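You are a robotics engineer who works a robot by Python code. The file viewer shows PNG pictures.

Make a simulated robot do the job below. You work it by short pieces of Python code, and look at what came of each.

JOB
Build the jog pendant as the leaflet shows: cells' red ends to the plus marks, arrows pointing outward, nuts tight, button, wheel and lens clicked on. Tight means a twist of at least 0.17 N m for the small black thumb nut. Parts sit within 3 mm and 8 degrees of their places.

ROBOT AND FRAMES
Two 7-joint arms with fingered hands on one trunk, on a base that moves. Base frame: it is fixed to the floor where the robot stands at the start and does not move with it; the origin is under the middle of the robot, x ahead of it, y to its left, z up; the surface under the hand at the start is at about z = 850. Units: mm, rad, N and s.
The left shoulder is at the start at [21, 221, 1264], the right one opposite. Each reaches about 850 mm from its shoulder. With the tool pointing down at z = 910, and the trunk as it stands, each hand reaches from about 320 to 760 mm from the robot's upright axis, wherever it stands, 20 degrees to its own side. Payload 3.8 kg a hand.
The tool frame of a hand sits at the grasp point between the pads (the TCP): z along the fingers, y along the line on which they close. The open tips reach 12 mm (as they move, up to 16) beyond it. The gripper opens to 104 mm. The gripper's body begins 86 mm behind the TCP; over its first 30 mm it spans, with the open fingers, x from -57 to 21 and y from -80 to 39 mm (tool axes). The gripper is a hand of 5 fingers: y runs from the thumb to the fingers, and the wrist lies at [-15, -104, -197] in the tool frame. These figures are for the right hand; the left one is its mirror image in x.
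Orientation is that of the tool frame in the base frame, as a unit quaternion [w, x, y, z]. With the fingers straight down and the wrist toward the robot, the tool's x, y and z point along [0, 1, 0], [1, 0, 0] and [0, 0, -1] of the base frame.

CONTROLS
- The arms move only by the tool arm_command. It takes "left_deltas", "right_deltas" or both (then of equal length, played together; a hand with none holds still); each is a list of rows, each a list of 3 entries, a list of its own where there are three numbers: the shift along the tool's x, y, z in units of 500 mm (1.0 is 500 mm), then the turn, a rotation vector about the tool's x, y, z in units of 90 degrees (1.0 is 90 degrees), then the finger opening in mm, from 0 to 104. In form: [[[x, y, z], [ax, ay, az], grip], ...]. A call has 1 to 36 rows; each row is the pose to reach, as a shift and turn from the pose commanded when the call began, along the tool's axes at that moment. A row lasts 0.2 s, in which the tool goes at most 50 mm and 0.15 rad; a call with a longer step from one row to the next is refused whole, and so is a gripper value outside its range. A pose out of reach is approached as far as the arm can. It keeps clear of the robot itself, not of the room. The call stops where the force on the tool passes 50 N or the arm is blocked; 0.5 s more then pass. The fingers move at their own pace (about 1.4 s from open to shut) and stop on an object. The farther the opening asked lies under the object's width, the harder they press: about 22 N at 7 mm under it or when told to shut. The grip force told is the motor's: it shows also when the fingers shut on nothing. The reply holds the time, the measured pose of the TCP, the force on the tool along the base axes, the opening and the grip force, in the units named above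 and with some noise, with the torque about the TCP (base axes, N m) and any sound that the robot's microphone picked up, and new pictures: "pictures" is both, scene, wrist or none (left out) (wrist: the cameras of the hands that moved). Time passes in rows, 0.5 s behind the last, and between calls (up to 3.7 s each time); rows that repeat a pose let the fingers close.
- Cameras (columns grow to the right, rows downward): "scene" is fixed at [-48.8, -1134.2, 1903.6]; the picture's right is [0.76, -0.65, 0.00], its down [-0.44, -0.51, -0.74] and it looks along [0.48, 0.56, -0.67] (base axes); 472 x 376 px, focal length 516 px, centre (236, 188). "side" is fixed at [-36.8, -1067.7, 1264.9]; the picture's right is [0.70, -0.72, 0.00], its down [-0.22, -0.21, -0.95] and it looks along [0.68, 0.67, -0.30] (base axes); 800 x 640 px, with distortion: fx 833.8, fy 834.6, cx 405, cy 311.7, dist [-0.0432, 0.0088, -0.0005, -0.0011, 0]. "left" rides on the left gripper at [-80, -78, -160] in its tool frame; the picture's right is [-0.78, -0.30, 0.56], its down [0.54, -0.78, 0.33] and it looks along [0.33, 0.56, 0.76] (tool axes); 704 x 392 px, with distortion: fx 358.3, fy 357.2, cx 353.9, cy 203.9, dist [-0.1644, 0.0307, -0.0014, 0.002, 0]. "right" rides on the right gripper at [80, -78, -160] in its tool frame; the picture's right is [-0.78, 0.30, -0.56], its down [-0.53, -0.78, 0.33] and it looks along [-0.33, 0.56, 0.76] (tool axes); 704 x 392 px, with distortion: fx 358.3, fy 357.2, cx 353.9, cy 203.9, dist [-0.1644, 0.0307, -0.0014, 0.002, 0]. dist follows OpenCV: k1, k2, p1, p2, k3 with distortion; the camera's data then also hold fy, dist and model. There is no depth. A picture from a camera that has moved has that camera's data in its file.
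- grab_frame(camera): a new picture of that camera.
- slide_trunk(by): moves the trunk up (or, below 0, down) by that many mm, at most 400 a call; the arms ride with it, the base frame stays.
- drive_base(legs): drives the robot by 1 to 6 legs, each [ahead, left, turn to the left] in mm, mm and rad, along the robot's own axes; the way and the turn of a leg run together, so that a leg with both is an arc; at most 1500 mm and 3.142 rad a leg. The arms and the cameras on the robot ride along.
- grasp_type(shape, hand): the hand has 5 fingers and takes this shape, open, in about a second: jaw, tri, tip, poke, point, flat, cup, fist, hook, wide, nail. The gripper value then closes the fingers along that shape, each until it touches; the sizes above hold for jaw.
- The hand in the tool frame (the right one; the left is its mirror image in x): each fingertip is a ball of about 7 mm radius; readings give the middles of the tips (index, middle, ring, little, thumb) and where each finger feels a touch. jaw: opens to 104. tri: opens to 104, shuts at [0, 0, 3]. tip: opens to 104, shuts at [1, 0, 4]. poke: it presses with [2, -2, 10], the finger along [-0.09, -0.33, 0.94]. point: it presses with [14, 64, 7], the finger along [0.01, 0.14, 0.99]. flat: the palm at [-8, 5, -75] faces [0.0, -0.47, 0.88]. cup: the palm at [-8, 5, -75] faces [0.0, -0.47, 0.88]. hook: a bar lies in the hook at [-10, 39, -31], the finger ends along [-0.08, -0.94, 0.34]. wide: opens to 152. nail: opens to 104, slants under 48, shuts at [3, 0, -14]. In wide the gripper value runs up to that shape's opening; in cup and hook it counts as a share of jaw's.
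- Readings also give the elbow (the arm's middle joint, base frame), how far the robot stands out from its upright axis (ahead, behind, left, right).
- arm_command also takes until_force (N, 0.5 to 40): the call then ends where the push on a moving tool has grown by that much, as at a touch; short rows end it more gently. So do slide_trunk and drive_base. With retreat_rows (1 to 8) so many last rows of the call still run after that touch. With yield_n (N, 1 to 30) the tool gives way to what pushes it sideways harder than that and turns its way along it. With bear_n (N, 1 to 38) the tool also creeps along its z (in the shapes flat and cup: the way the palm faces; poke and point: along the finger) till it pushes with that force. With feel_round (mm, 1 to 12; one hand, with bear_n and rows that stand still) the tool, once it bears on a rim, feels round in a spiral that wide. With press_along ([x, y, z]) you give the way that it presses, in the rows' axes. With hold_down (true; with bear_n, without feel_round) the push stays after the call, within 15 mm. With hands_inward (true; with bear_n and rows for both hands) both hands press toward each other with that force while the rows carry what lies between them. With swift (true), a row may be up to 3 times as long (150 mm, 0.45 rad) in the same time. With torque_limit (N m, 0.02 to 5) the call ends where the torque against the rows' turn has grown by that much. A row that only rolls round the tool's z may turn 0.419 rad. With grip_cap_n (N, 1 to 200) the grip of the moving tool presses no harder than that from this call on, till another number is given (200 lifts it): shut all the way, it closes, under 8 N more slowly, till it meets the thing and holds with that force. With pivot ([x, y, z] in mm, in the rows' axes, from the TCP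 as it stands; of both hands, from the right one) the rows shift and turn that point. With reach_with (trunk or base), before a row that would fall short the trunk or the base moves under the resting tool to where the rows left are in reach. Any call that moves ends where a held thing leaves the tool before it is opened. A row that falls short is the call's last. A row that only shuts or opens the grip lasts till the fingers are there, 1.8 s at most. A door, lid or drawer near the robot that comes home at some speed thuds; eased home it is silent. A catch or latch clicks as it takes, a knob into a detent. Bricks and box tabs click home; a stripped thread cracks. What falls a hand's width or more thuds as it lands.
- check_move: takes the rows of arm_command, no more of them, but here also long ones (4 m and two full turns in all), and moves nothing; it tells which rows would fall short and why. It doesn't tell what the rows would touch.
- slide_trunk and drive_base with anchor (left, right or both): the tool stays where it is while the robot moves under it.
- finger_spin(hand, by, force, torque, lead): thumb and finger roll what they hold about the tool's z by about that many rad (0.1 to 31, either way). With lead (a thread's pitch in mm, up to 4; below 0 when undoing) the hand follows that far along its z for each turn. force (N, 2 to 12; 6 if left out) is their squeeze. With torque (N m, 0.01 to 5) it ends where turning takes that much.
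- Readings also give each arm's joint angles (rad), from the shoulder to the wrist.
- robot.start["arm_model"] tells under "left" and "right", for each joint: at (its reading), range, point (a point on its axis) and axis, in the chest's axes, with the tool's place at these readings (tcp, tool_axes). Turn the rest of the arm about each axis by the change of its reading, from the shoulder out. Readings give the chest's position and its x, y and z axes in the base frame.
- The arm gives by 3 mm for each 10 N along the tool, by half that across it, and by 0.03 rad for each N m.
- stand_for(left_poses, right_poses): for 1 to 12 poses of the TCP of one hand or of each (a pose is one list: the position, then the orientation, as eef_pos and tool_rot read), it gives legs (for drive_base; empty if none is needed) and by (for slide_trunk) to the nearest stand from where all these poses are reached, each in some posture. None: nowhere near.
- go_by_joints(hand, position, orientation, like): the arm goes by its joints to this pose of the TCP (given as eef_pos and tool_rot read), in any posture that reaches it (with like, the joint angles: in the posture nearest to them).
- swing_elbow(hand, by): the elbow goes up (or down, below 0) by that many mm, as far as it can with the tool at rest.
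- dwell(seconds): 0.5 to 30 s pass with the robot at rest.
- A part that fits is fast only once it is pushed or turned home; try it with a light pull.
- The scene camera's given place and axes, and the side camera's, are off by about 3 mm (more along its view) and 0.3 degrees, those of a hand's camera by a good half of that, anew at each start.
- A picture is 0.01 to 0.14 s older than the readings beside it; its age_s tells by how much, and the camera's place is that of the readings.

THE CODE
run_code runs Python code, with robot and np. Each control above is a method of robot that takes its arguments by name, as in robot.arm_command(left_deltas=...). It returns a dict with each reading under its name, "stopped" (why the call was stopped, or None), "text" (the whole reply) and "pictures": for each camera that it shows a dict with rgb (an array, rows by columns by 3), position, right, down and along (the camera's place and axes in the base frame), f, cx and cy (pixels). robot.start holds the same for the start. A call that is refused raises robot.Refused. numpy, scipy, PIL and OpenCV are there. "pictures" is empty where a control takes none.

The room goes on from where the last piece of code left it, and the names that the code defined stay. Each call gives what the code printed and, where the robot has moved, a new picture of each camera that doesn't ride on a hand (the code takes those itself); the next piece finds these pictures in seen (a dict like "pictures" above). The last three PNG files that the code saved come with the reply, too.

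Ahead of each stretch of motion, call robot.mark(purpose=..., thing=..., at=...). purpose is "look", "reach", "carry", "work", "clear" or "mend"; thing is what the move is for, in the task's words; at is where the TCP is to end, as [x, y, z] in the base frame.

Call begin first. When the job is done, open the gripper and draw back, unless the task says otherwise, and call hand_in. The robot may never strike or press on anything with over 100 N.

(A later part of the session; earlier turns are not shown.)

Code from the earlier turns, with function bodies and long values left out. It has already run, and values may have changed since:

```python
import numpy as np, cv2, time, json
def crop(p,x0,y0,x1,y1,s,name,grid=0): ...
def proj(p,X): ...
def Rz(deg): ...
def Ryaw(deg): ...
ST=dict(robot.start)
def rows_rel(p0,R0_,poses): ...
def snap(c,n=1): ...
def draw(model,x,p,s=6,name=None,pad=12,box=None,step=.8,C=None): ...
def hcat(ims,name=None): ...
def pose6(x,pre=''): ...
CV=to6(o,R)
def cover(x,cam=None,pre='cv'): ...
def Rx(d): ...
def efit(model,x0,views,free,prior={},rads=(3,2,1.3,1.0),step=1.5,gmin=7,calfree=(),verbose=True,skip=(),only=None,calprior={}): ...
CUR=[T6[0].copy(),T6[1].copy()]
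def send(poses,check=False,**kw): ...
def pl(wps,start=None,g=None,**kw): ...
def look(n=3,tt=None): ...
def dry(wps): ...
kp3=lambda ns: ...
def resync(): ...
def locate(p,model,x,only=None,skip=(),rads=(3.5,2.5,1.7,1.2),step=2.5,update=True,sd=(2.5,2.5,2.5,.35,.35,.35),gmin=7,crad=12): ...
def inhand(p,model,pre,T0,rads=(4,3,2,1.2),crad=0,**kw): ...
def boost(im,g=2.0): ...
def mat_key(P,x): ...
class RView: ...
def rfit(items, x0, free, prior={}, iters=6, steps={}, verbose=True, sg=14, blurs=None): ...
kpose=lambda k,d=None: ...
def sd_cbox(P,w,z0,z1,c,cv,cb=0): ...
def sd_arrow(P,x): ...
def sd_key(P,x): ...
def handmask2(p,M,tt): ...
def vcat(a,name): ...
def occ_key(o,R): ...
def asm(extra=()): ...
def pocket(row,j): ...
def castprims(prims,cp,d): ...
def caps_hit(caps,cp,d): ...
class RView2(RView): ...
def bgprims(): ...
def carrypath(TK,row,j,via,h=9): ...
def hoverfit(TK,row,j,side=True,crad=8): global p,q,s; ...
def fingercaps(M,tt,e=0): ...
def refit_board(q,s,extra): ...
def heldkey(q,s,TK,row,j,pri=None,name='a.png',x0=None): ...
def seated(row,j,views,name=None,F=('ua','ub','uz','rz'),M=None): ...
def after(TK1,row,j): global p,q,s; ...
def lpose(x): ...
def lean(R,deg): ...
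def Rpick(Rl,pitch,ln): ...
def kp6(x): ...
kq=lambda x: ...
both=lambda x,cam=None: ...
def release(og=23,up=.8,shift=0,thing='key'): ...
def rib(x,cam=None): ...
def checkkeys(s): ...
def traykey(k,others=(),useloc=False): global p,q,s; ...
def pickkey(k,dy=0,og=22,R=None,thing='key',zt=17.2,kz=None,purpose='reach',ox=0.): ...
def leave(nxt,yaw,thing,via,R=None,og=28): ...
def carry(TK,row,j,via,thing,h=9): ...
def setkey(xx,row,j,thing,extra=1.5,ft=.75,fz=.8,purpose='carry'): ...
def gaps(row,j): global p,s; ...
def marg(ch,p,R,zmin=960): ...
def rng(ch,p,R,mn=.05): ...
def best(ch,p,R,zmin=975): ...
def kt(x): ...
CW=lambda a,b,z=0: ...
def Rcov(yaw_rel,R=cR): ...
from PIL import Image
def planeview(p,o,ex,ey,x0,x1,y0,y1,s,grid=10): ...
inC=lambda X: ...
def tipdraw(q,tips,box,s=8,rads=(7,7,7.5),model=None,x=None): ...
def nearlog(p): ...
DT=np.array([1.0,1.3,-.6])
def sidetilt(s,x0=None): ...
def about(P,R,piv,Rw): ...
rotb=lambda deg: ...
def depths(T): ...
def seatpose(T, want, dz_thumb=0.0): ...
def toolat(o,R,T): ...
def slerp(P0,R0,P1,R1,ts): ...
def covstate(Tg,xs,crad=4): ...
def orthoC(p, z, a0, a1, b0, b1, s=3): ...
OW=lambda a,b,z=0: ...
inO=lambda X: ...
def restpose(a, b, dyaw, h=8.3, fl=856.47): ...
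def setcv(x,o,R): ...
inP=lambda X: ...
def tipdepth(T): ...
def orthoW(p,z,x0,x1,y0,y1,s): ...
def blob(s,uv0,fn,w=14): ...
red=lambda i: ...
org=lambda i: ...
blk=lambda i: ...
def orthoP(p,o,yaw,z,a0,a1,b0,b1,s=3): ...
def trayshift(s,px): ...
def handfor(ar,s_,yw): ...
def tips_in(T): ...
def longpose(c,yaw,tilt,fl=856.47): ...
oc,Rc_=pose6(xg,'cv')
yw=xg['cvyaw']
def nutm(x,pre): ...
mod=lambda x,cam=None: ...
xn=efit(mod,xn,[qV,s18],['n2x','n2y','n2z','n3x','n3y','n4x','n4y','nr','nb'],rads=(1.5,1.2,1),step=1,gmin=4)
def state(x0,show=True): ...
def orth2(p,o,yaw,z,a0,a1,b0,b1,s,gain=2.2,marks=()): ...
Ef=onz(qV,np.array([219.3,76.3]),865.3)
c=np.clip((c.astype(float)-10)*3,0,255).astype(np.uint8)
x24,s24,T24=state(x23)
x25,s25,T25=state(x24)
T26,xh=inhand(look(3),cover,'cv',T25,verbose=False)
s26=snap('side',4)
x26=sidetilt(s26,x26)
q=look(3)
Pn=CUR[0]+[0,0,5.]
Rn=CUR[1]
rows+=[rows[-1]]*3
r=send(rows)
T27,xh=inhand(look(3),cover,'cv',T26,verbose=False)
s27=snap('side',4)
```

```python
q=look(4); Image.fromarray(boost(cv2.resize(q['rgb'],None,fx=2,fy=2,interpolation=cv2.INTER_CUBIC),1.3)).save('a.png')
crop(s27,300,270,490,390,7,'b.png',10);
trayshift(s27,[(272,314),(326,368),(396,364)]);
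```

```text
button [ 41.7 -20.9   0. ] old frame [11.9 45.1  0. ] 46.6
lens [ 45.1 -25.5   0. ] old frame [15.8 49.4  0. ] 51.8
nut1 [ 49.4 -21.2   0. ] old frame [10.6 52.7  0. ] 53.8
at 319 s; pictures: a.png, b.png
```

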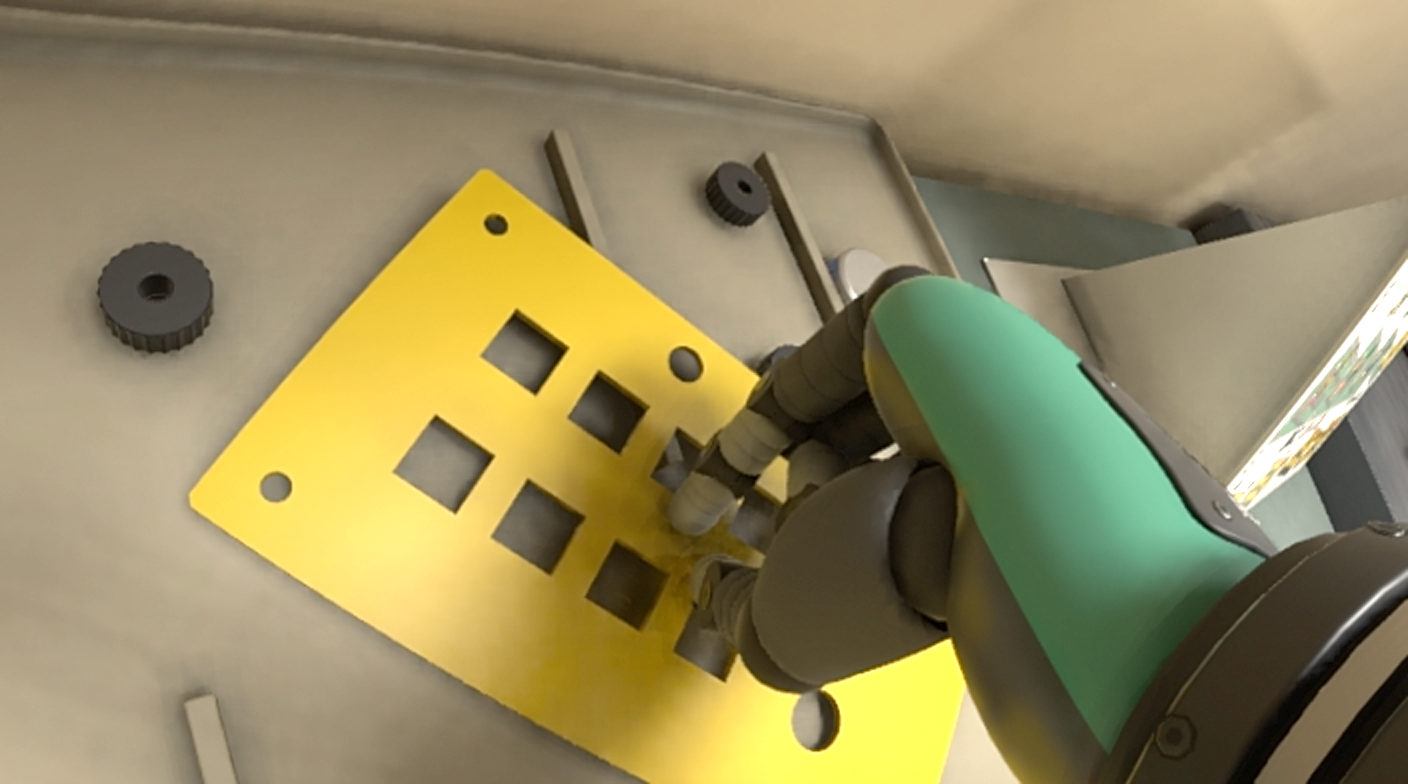

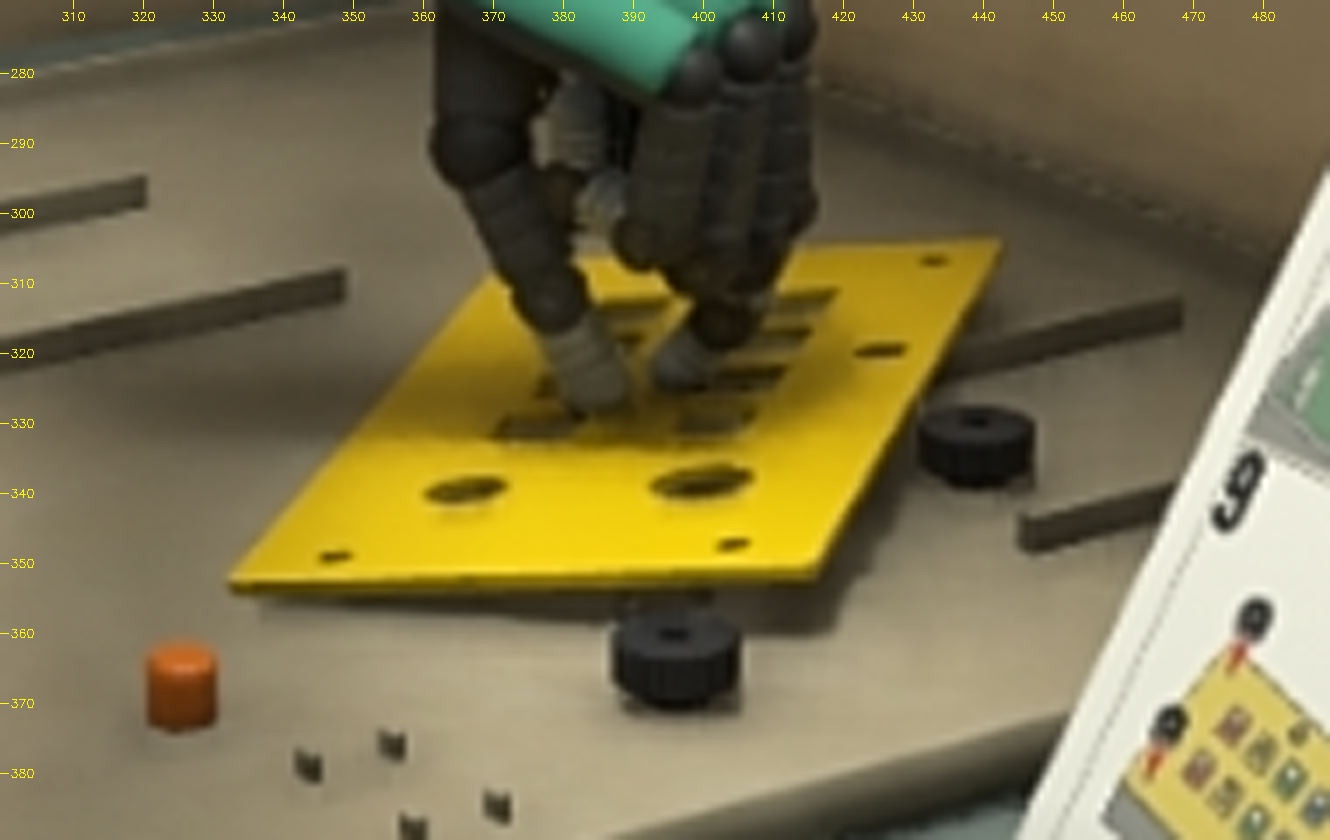

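```python
from scipy.optimize import least_squares
def pnpcover(obs,x0):
    # obs: list of (picture,(a,b),uv)
    def f(v):
        x=dict(x0,**{'cv'+k:w for k,w in zip(CV,v)}); o,R=pose6(x,'cv')
        return np.concatenate([proj(p,o+R@[a,b,0])-uv for p,(a,b),uv in obs])
    v=least_squares(f,[x0['cv'+k] for k in CV]).x; print(v.round(2),np.abs(f(v)).max().round(2)); return dict(x0,**{'cv'+k:w for k,w in zip(CV,v)})
S=lambda u,v:np.array([300+u/7-.5,270+v/7-.5])
obs=[(s27,(-41,-96),S(335,556)),(s27,(41,-96),S(733,544)),(s27,(-24,-57),S(466,490)),(s27,(26,-57),S(701,482)),(s27,(47,28),S(880,351)),(s27,(46,96),S(933,261))]
x27=pnpcover(obs,dict(x26,cvyaw=-57)); x27=sidetilt(s27,x27)
Hq=lambda u,v:np.array([u/2-.25,v/2-.25])
q27=look(4)
xh=pnpcover([(q27,(-46,96),Hq(276,486)),(q27,(46,96),Hq(496,224)),(q27,(47,28),Hq(685,363)),(q27,(26,-57),Hq(815,720)),(q27,(-19,68),Hq(443,463)),(q27,(-19,12),Hq(627,585))],x27)
o_,R_=pose6(xh,'cv'); T27,xh=inhand(q27,cover,'cv',(CUR[1].T@(o_-CUR[0]),CUR[1].T@R_)); tips_in(T27)
x27=sidetilt(s27,x27); o27,R27=pose6(x27,'cv')
Ew=oc+Rz(yw)@[23.1,26,0]; Ew[2]=865.5; Ef[2]=865.5
print('rib near/far',(R27.T@(Ew-o27)).round(1),(R27.T@(Ef-o27)).round(1),'nuts',[(R27.T@(np.array([xn[n+k] for k in'xyz'])-o27)).round(1) for n in('n2','n3','n4')])
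hcat([draw(cover,xh,q27,2,box=(80,60,500,392)),draw(cover,x27,s27,5,box=(320,290,480,380))],'a.png');
```

```text
[ 794.59 -229.45  866.95  -58.     -0.15   -6.31] 0.08
   side: [ 794.71 -229.61  866.89  -58.05   -0.09   -6.3 ] corners z [np.float64(860.5), np.float64(860.1), np.float64(873.6), np.float64(873.3)]
[ 783.33 -213.51  868.6   -63.66   11.39    5.37] 38.78
cvx=786.28(0.20) cvy=-215.32(0.24) cvz=861.50(0.46) cvyaw=-63.98(0.21) cvrx=14.08(0.39) cvry=1.01(0.31) [cur n=76 e=0.41]
   in tool [ -1.3  -13.24   9.56] moved [1.   2.86 7.29] turned (part axes) [ 2.71 -4.32  0.64]
   tips in cover [[19.8, 9.8, 8.5], [6.7, -6.9, 12.1]]
   touch in cover [[22.7, 5.2, 4.0], [6.1, -10.7, 6.0]]
   side: [ 794.74 -229.67  866.91  -58.07   -0.08   -6.3 ] corners z [np.float64(860.5), np.float64(860.2), np.float64(873.7), np.float64(873.3)]
rib near/far [17.7 18.1 -3.3] [ 97.9 106.5 -12.1] nuts [array([73.8, -8.4, -5.4]), array([134.8,  41. , -11.6]), array([-18.3, 138.2,   5.4])]
at 319 s; pictures: a.png
```

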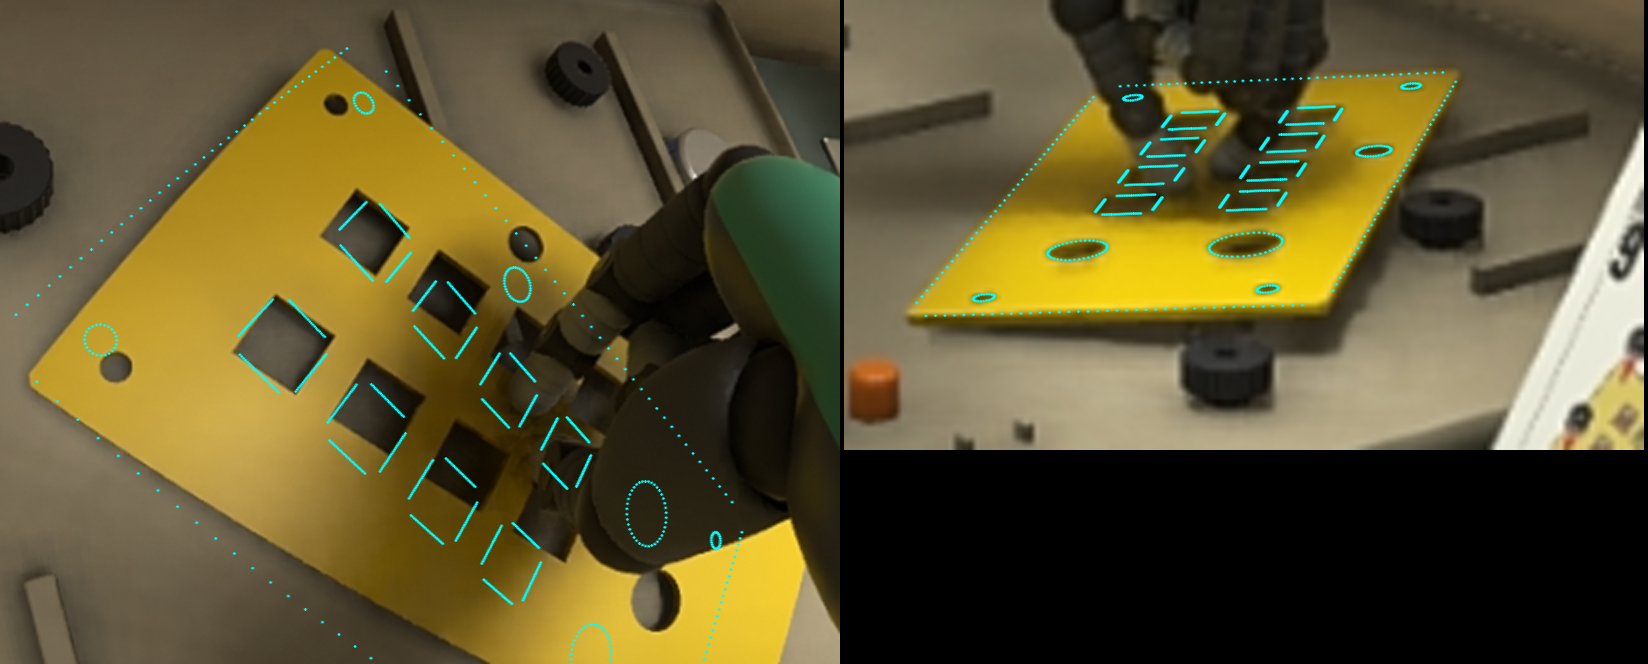

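```python
P7,R7=CUR[0].copy(),CUR[1].copy()
robot.mark(purpose='mend',thing='yellow cover',at=(P7+[0,0,14]).round(1).tolist())
rows=[(P7+[0,0,1],R7,14),(P7+[0,0,1.5],R7,18),(P7+[0,0,2],R7,22),(P7+[0,0,2.5],R7,26),(P7+[0,0,3],R7,29),(P7+[0,0,6],R7,29),(P7+[0,0,11],R7,29),(P7+[0,0,14],R7,29)]
r=send(rows,grip_cap_n=25); print(r.get('right_touch'))
s28=snap('side',4); q28=look(3)
crop(s28,300,270,490,390,7,'b.png',10); Image.fromarray(boost(cv2.resize(q28['rgb'],None,fx=2,fy=2,interpolation=cv2.INTER_CUBIC),1.3)).save('a.png')
```

```text
t 321.7 stopped: None | pos [797.4, -228.2, 883.5] F [-0.4, -0.3, -1.0] T [-0.01, 0.04, 0.01] w 30.3 gf 0.1 | q [1.599, 0.777, -1.82, 1.213, 0.946, -1.429, 1.936] elbow [481.2, -366.6, 1167.4]
   > right joints allow a turn about the tool's z of: [0.698, -1.396]
   aim [ 794.55 -225.09  885.72] cam-aim [ 3.65 -4.08 -1.71] eef-aim [ 2.85 -3.11 -2.22] turn [0.39 0.38 0.44] 8 rows; tips [0.4, 24.0, 4.5] [-0.1, -22.9, 3.1]
None
at 322 s; pictures: scene, side, b.png, a.png
```

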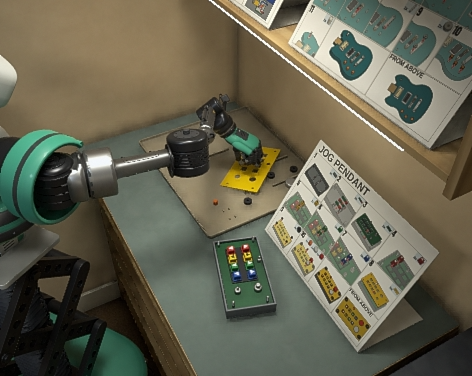

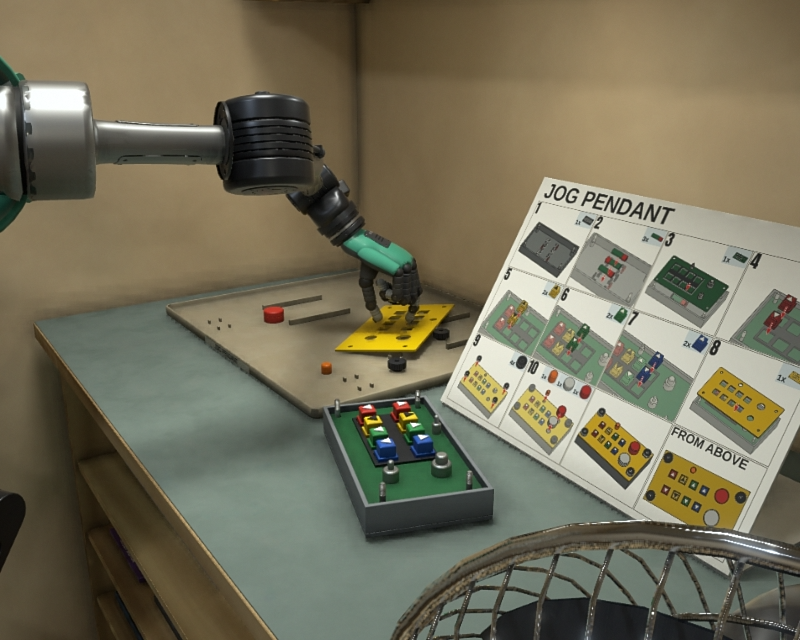

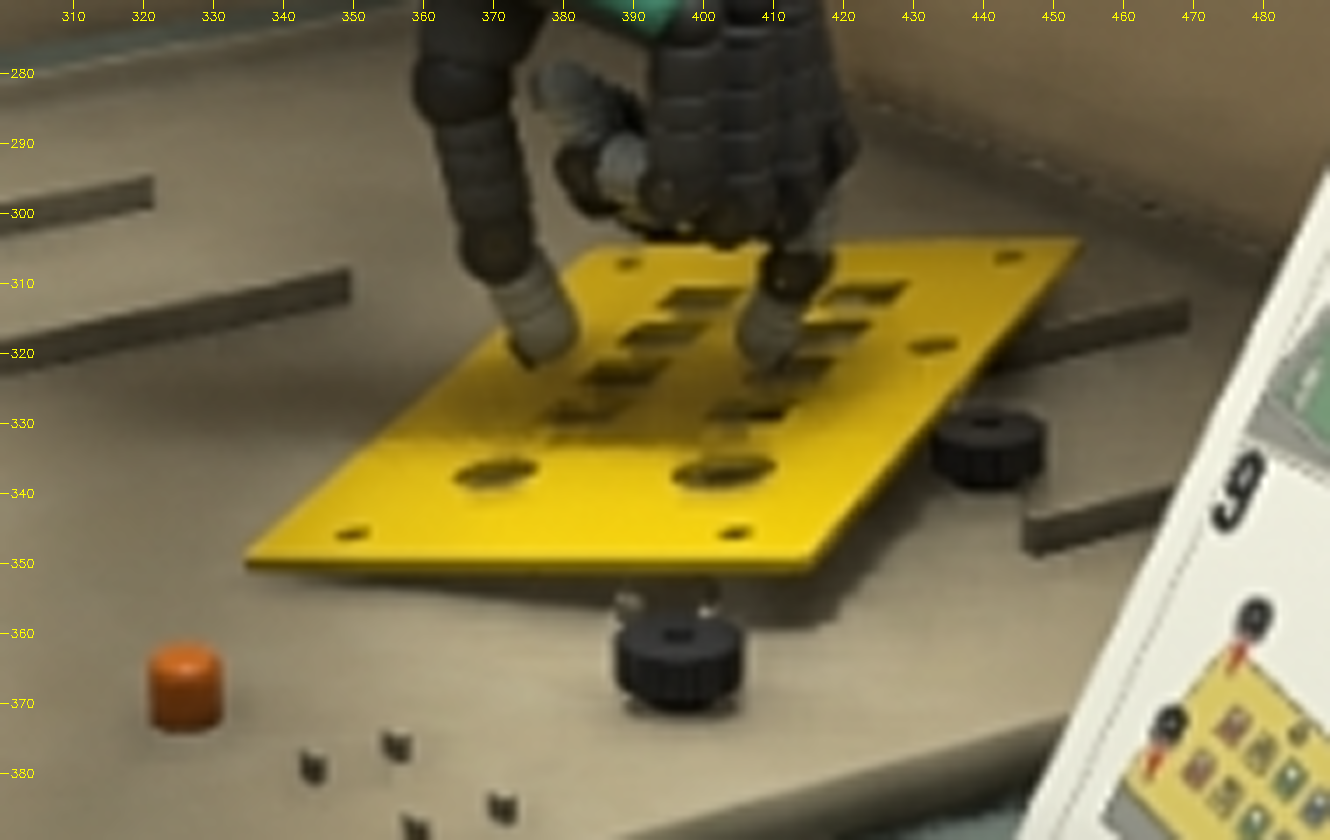

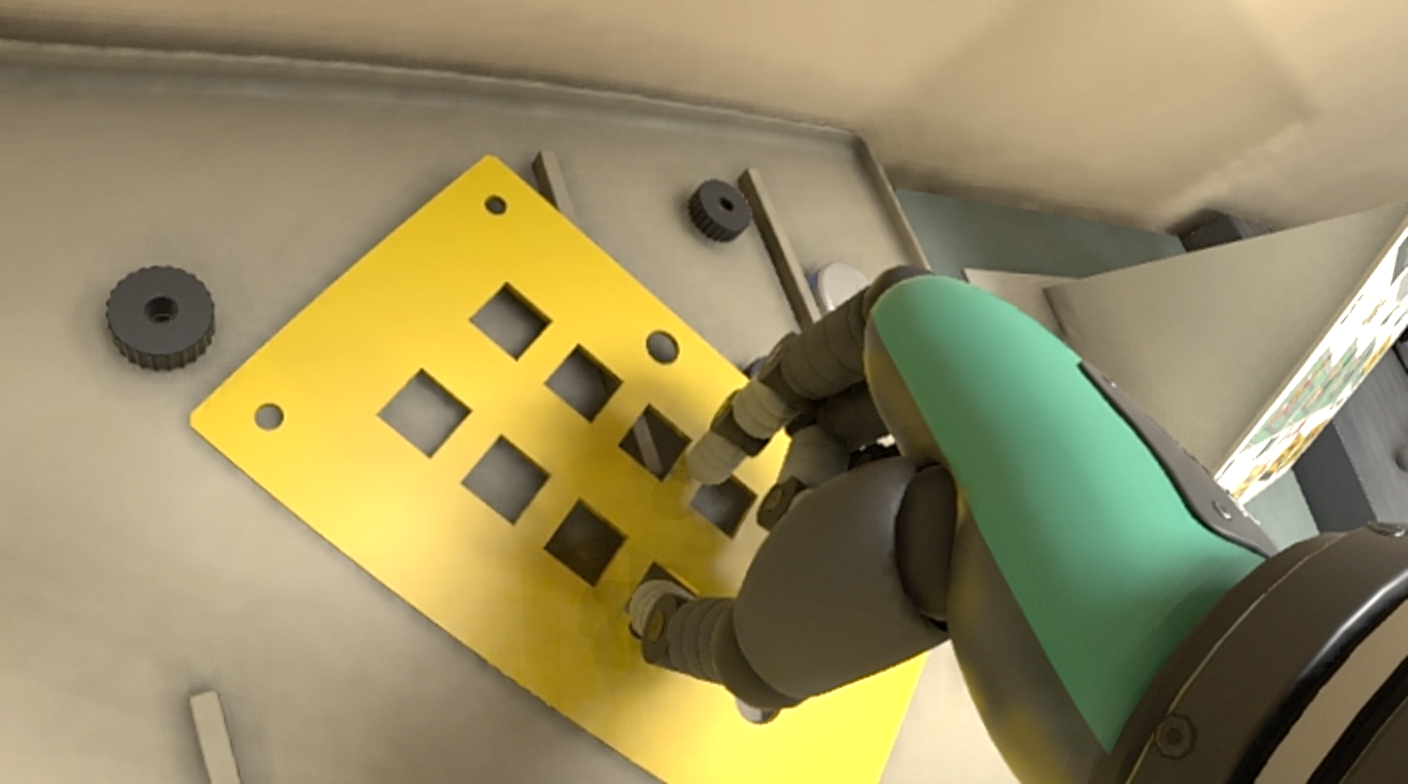

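```python
obs=[(s28,(-41,-96),S(351,534)),(s28,(41,-96),S(735,533)),(s28,(-24,-57),S(496,472)),(s28,(26,-57),S(724,470)),(s28,(47,28),S(933,346)),(s28,(46,96),S(1009,257)),(s28,(-46,96),S(628,264))]
x28=pnpcover(obs,x27); x28=sidetilt(s28,x28); o28,R28=pose6(x28,'cv')
trayshift(s28,[(272,314),(326,368),(396,364)]);
q28=locate(q28,cover,x28,update=False,crad=8)
print('rib near/far',(R28.T@(Ew-o28)).round(1),(R28.T@(Ef-o28)).round(1),'nuts',[(R28.T@(np.array([xn[n+k] for k in'xyz'])-o28)).round(1) for n in('n2','n3','n4')])
line=[Ew+(Ef-Ew)*t for t in np.linspace(0,1,25)]
hcat([orth2(q28,o28,x28['cvyaw'],865.5,-10,100,-20,110,7,marks=line,gain=1.8),draw(cover,x28,s28,5,box=(320,290,480,380))],'a.png');
```

```text
[ 806.38 -232.02  867.43  -63.24   -0.04   -6.46] 0.14
   side: [ 806.49 -232.14  867.24  -63.37    0.18   -6.45] corners z [np.float64(860.2), np.float64(860.9), np.float64(873.6), np.float64(874.3)]
button [ 42.1 -21.8   0. ] old frame [12.8 45.7  0. ] 47.4
lens [ 45.4 -25.9   0. ] old frame [16.1 49.7  0. ] 52.3
nut1 [ 47.4 -24.5   0. ] old frame [14.3 51.4  0. ] 53.3
 [v69 n=328 e=0.25]
   cal v69 [ 3.81 -2.56  4.31 -0.32 -0.64 -0.41] sd [0.47 0.44 0.15 0.11 0.13 0.06]
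   true-aim [ 0.77 -4.44 -1.43] turn [0.66 0.29 0.38]
rib near/far [ 8.5 10.3 -2.7] [ 80.2 105.7 -11.2] nuts [array([ 66.8, -11. ,  -5.1]), array([123. ,  43.9, -11.2]), array([-38.4, 126.5,   6.8])]
at 322 s; pictures: a.png
```

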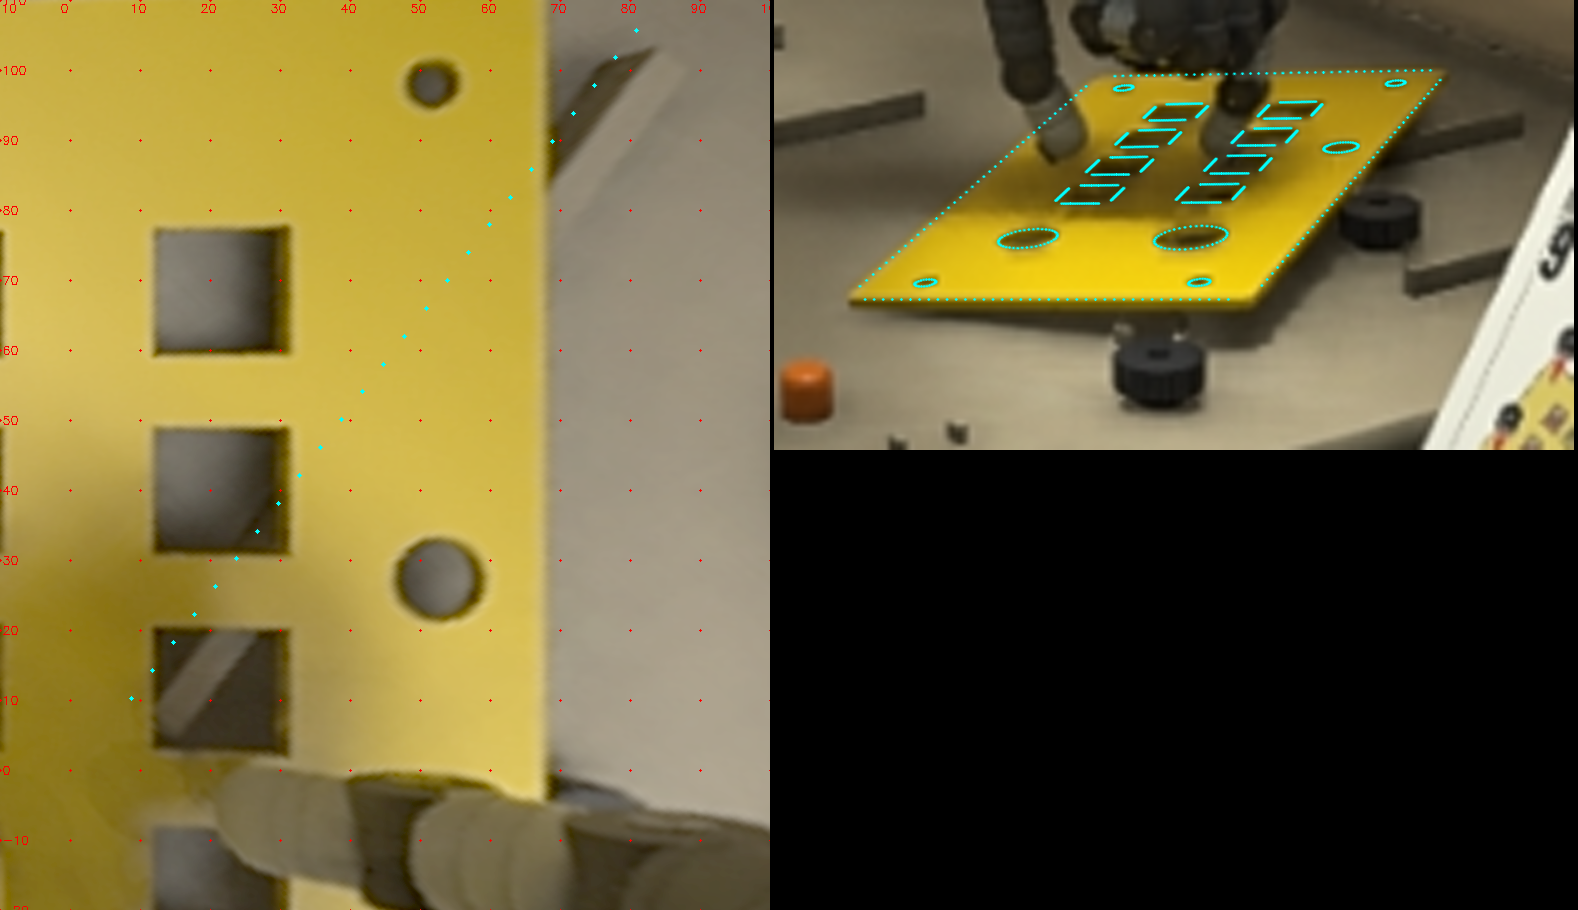

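```python
def longfit(s,x0):
    def m(x,cam=None):
        y=dict(x,cvrx=0.,cvz=859.47+60*np.sin(np.radians(-x['cvry']))); return cover(y,cam)
    x=efit(m,x0,[s],['cvx','cvy','cvyaw','cvry'],rads=(2.5,1.5,1),step=2); x['cvrx']=0.; x['cvz']=859.47+60*np.sin(np.radians(-x['cvry'])); return x
x28=longfit(s28,x28); o28,R28=pose6(x28,'cv')
q28=locate(look(3),cover,x28,update=True,crad=8)
Ew=o28+Rz(x28['cvyaw'])@[11.3,8,0]; Ew[2]=865.5; print(Ew, oc+Rz(yw)@[23.1,26,0])
yc=x28['cvyaw']; Rs=Ryaw(yc+90)@Rx(-1)
bi=np.array([.9,28.9,3.0]); bt=np.array([.9,-27,2.3])
Ps=o28+R28@[-19,12,0]-Rs@((bi+bt)/2); Ps[2]=856.5+9.2+.4-(Rs@bt)[2]
print(Ps,[(R28.T@(Ps+Rs@b-o28)).round(1) for b in(bi,bt)])
rows=pl([(CUR[0]+(Ps-CUR[0])*[.5,.5,0]+[0,0,3],slerp(CUR[1],Rs,.5),35),(Ps+[0,0,12],Rs,40)],v=10,w=.12,rnd=5)
print(len(rows)); dry(rows) if 0 else None
c=robot.check_move(right_deltas=rows_rel(CUR[0],CUR[1],rows)); print(c['text'])
```

```text
cvx=808.60(0.35) cvy=-230.00(0.31) cvyaw=-63.09(0.13) cvry=-6.40(0.13) [side n=552 e=0.16]
 [v70 n=327 e=0.25]
   cal v70 [ 0.79 -3.14  3.99 -0.25 -0.7  -0.69] sd [0.46 0.44 0.15 0.11 0.13 0.07]
   true-aim [ 2.9  -2.37 -2.56] turn [0.66 0.41 0.66]
[ 820.85 -236.45  865.5 ] [ 819.61 -235.38  866.28]
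[ 810.28 -208.98  868.87] [array([-18.7,  40. ,   2.3]), array([-18.8, -16. ,   2. ])]
Traceback (most recent call last):
  File "code227", line 12, in <module>
    rows=pl([(CUR[0]+(Ps-CUR[0])*[.5,.5,0]+[0,0,3],slerp(CUR[1],Rs,.5),35),(Ps+[0,0,12],Rs,40)],v=10,w=.12,rnd=5)
                                                   ~~~~~^^^^^^^^^^^^^^
TypeError: slerp() missing 2 required positional arguments: 'R1' and 'ts'
at 322 s; pictures: none, as the robot has not moved
```

```python
rows=pl([(Ps+[0,0,13.5],Rs,40)],v=10,w=.12)
n=len(rows); rows=[(p+[0,0,3*np.sin(np.pi*(i+1)/n)],R,g) for i,(p,R,g) in enumerate(rows)]
robot.mark(purpose='mend',thing='yellow cover',at=(Ps+[0,0,13.5]).round(1).tolist())
r=send(rows,check=True,grip_cap_n=4)
resync()
q=locate(look(3),cover,x28,update=True,crad=10)
tt=np.array(ST['right_fingertips'])[[0,4]]+DT+[0,0,-.2]
print([(R28.T@(q['T'][0]+q['T'][1]@t-[0,0,13.5]-o28)).round(1) for t in tt])
hcat([draw(cover,x28,q,2,box=(100,40,560,392)),tipdraw(q,tt,(270,180,410,350),4,model=cover,x=x28)],'a.png');
```

```text
t 324.9 stopped: None | pos [811.0, -207.8, 882.4] F [0.8, 0.6, -0.5] T [-0.01, -0.03, 0.01] w 36.6 gf 0.0 | q [1.578, 1.028, -1.792, 1.251, 1.489, -0.616, 0.227] elbow [453.6, -432.5, 1172.2]
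   > right joints allow a turn about the tool's z of: [1.92, -0.873]
   aim [ 810.28 -208.98  882.37] cam-aim [ 0.57 -0.24 -0.03] eef-aim [0.72 1.18 0.03] turn [0.77 0.21 0.61] 13 rows; tips [-0.2, 25.7, 3.7] [-0.5, -27.5, 3.6]
 [v71 n=169 e=0.14]
   cal v71 [ 3.18 -0.59  1.01  0.12 -0.38 -0.65] sd [0.86 0.55 0.22 0.13 0.21 0.13]
   true-aim [ 2.53 -0.55  0.83] turn [-0.18  0.27  0.69]
[array([-17.3,  40.1,   2.9]), array([-16.3, -13.1,   2.3])]
at 325 s; pictures: scene, side, a.png
```

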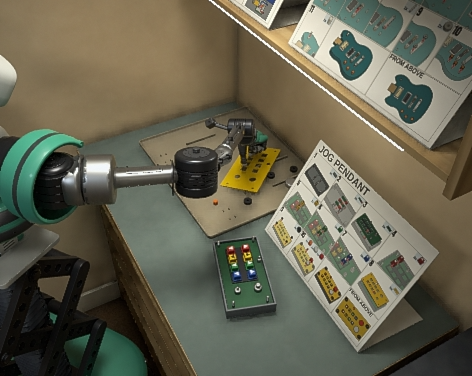

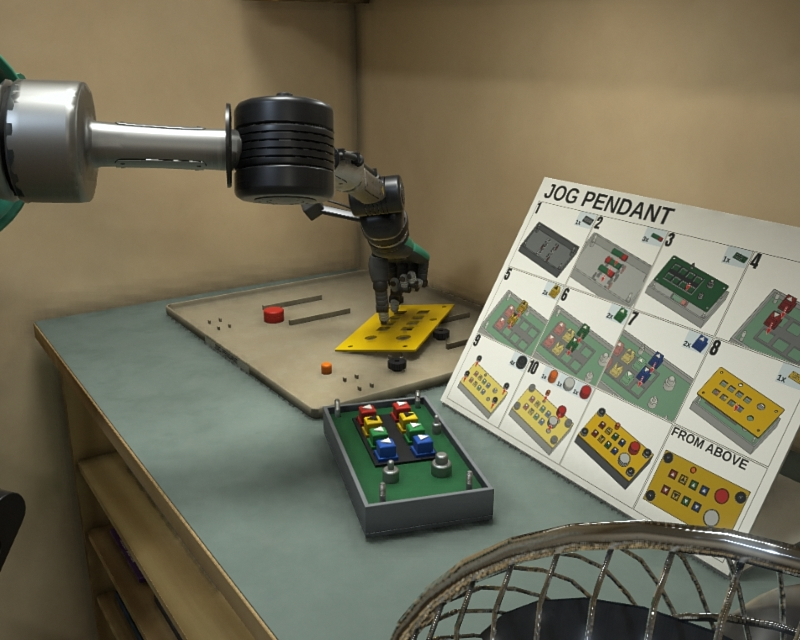

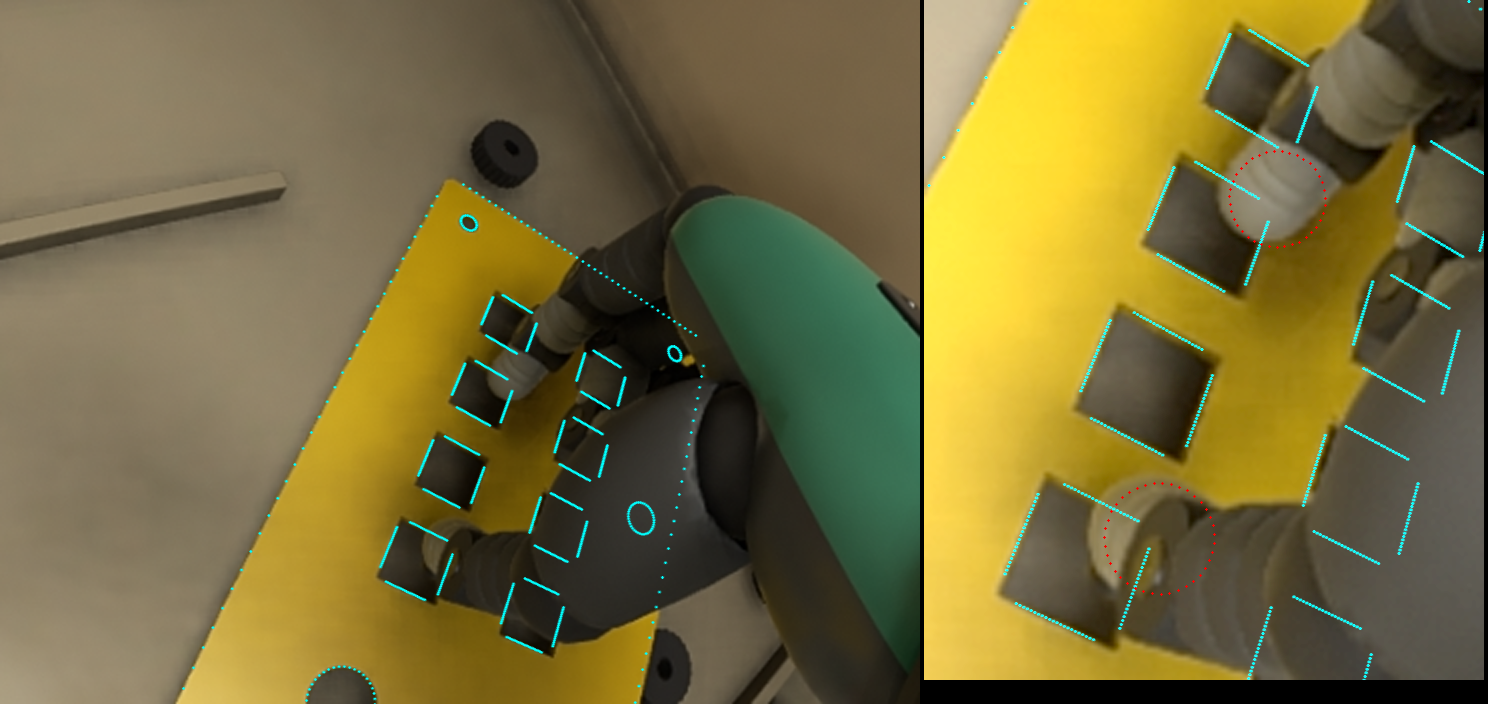

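```python
Rh=Rz(yc); Pa=Ps+Rh@[.8,0,0]-[0,0,.3]
Pb=Pa+Rh@[0,-18,0]+[0,0,.2]
robot.mark(purpose='mend',thing='yellow cover',at=Pb.round(1).tolist())
rows=pl([(Pa+[0,0,7],Rs,43),(Pa,Rs,43)],v=5,rnd=3); rows+=[rows[-1]]*2
r=send(rows,check=True,grip_cap_n=8); print(r.get('right_touch'))
q=locate(look(3),cover,x28,update=False,crad=0)
tt=np.array(ST['right_fingertips'])[[0,4]]+DT+[0,0,-.2]
print([(R28.T@(q['T'][0]+q['T'][1]@t-o28)).round(1) for t in tt])
hcat([tipdraw(q,tt,(270,180,410,350),5,model=cover,x=x28)],'a.png');
```

```text
t 326.4 stopped: None | pos [808.3, -209.0, 868.3] F [0.6, 0.4, 1.0] T [0.01, 0.01, -0.02] w 40.8 gf 0.1 | q [1.585, 1.018, -1.848, 1.244, 1.499, -0.572, 0.243] elbow [450.6, -431.6, 1171.4]
   > right_mean force: [0.37, 0.38, 0.78]
   > right_touch: [-, -, -, -, [3.7, -34.2, 9.1]]
   > right joints allow a turn about the tool's z of: [1.92, 0.0]
   aim [ 810.64 -209.7   868.57] cam-aim [-1.76  2.07 -0.16] eef-aim [-2.34  0.7  -0.27] turn [0.67 0.26 0.71] 7 rows; tips [0.7, 27.9, 3.7] [-0.3, -28.9, 2.6]
[None, None, None, None, [3.7, -34.2, 9.1]]
 [v72 n=142 e=0.19]
   cal v72 [ 1.27  0.41 -0.23  0.17 -0.48 -0.5 ] sd [0.85 0.55 0.25 0.14 0.22 0.15]
   true-aim [-0.07  0.13  0.14] turn [-0.01  0.32  0.63]
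[array([-19.2,  40.2,   2.2]), array([-17.6, -16.6,   2.4])]
at 327 s; pictures: scene, side, a.png
```

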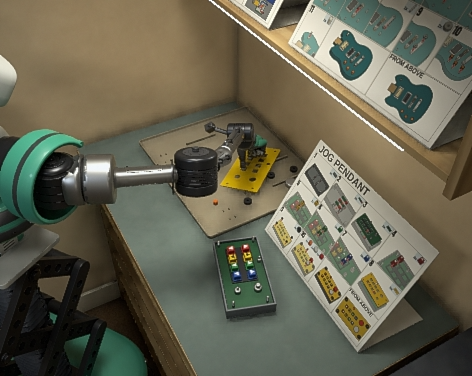

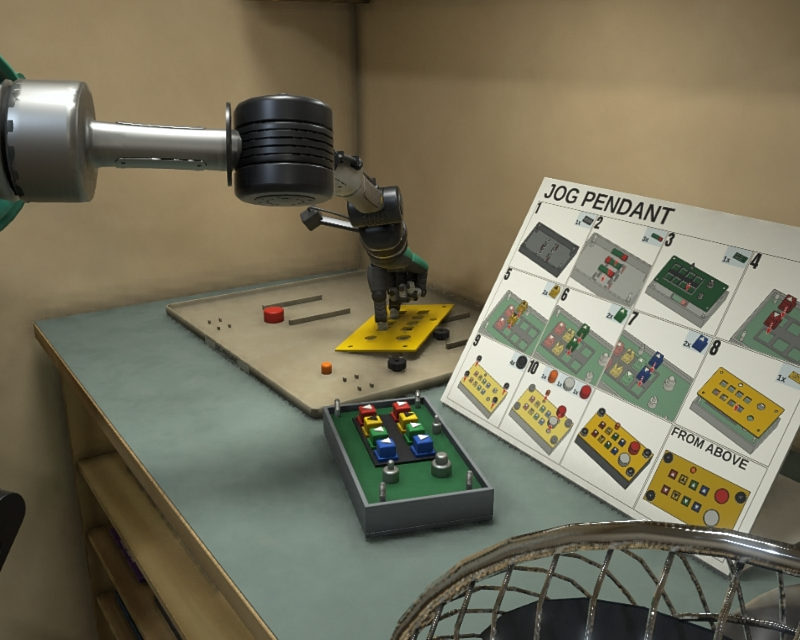

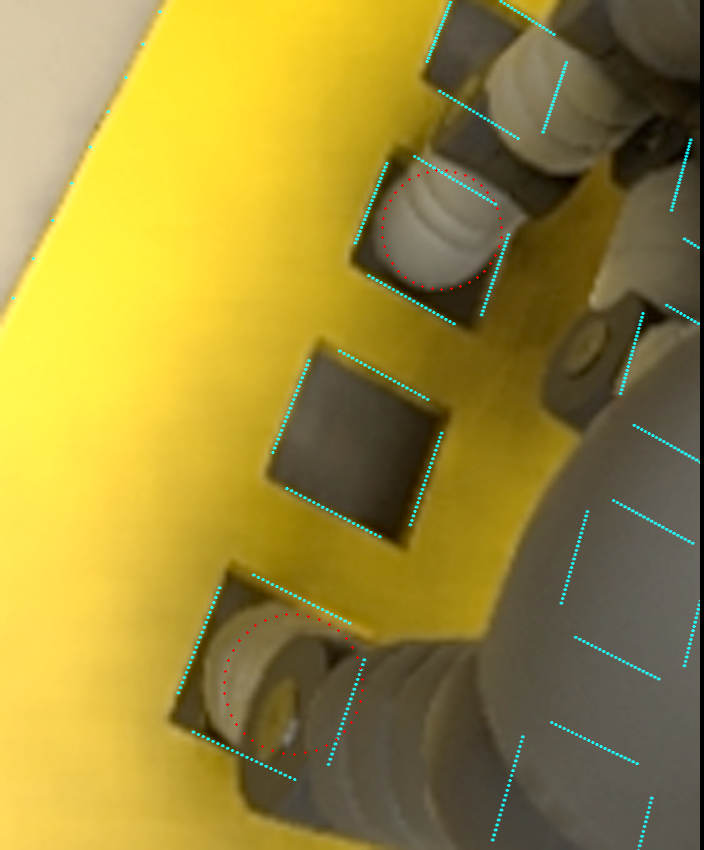

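```python
Pb=Pa+Rh@[-.5,-17,0]+[0,0,.2]
rows=pl([(Pb,Rs,43)],v=4); rows+=[rows[-1]]*2
r=send(rows,check=True); print(r.get('right_touch'))
def st2(xp,T=None):
    s=snap('side',4); x_=sidetilt(s,xp); x_=sidetilt(s,x_); o_,R_=pose6(x_,'cv')
    # slide the fit along the line of sight till its lowest corner is on the floor
    zs=[(o_+R_@[a,b,0])[2] for a,b in[(-59,-109),(-59,109),(59,-109),(59,109)]]; d=o_-s['position']; 
    if min(zs)<861.5: o_=o_+d*(859.55-min(zs))/d[2]
    x_=setcv(x_,o_,R_); Rh_=Rz(x_['cvyaw'])
    print('   cover',o_.round(1),round(x_['cvyaw'],1),'rib end',(Rh_.T@(Ew-o_))[:2].round(1),'nuts',[(R_.T@(np.array([xn[n+k] for k in'xyz'])+[1,-1,0]-o_)).round(1) for n in('n2','n3','n4')])
    trayshift(s,[(272,314),(326,368),(396,364)])
    q=look(3); hcat([boost(cv2.resize(q['rgb'][40:,100:560],None,fx=1.8,fy=1.8,interpolation=cv2.INTER_CUBIC),1.2),draw(cover,x_,s,4,box=(300,280,490,390))],'a.png')
    return x_,s,q
x29,s29,q29=st2(setcv(x28,o28+Rh@[0,-14,0],R28))
```

```text
t 328.6 stopped: None | pos [792.2, -215.8, 867.9] F [1.1, 0.5, 1.1] T [-0.01, 0.01, 0.01] w 41.7 gf 0.0 | q [1.595, 1.08, -1.855, 1.337, 1.44, -0.574, 0.297] elbow [444.7, -448.1, 1170.2]
   > right_mean force: [0.07, 0.64, 0.1]
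   > right_touch: [[-7.5, 29.5, 5.0], -, -, -, [3.8, -38.3, 4.6]]
   > right joints allow a turn about the tool's z of: [2.094, 0.0]
   aim [ 795.25 -216.95  868.77] cam-aim [-0.71  0.72 -0.67] eef-aim [-3.05  1.15 -0.87] turn [0.66 0.21 0.62] 8 rows; tips [0.7, 27.9, 3.7] [0.2, -29.5, 3.5]
[[-7.5, 29.5, 5.0], None, None, None, [3.8, -38.3, 4.6]]
   side: [ 795.14 -235.36  865.91  -60.62    0.25   -7.2 ] corners z [np.float64(857.9), np.float64(858.9), np.float64(873.0), np.float64(873.9)]
   side: [ 794.73 -234.98  865.86  -60.43    0.21   -7.07] corners z [np.float64(858.1), np.float64(858.9), np.float64(872.8), np.float64(873.6)]
   cover [ 791.9 -237.8  867.2] -60.4 rib end [13.1 25.8] nuts [array([69.7,  1.4, -6.1]), array([128.6,  53.3, -13.2]), array([-28.1, 144.2,   5.9])]
button [ 41.6 -22.5   0. ] old frame [13.5 45.3  0. ] 47.3
lens [ 45.3 -26.2   0. ] old frame [16.4 49.7  0. ] 52.4
nut1 [ 49.4 -20.6   0. ] old frame [10.1 52.6  0. ] 53.5
at 329 s; pictures: scene, side, a.png
```

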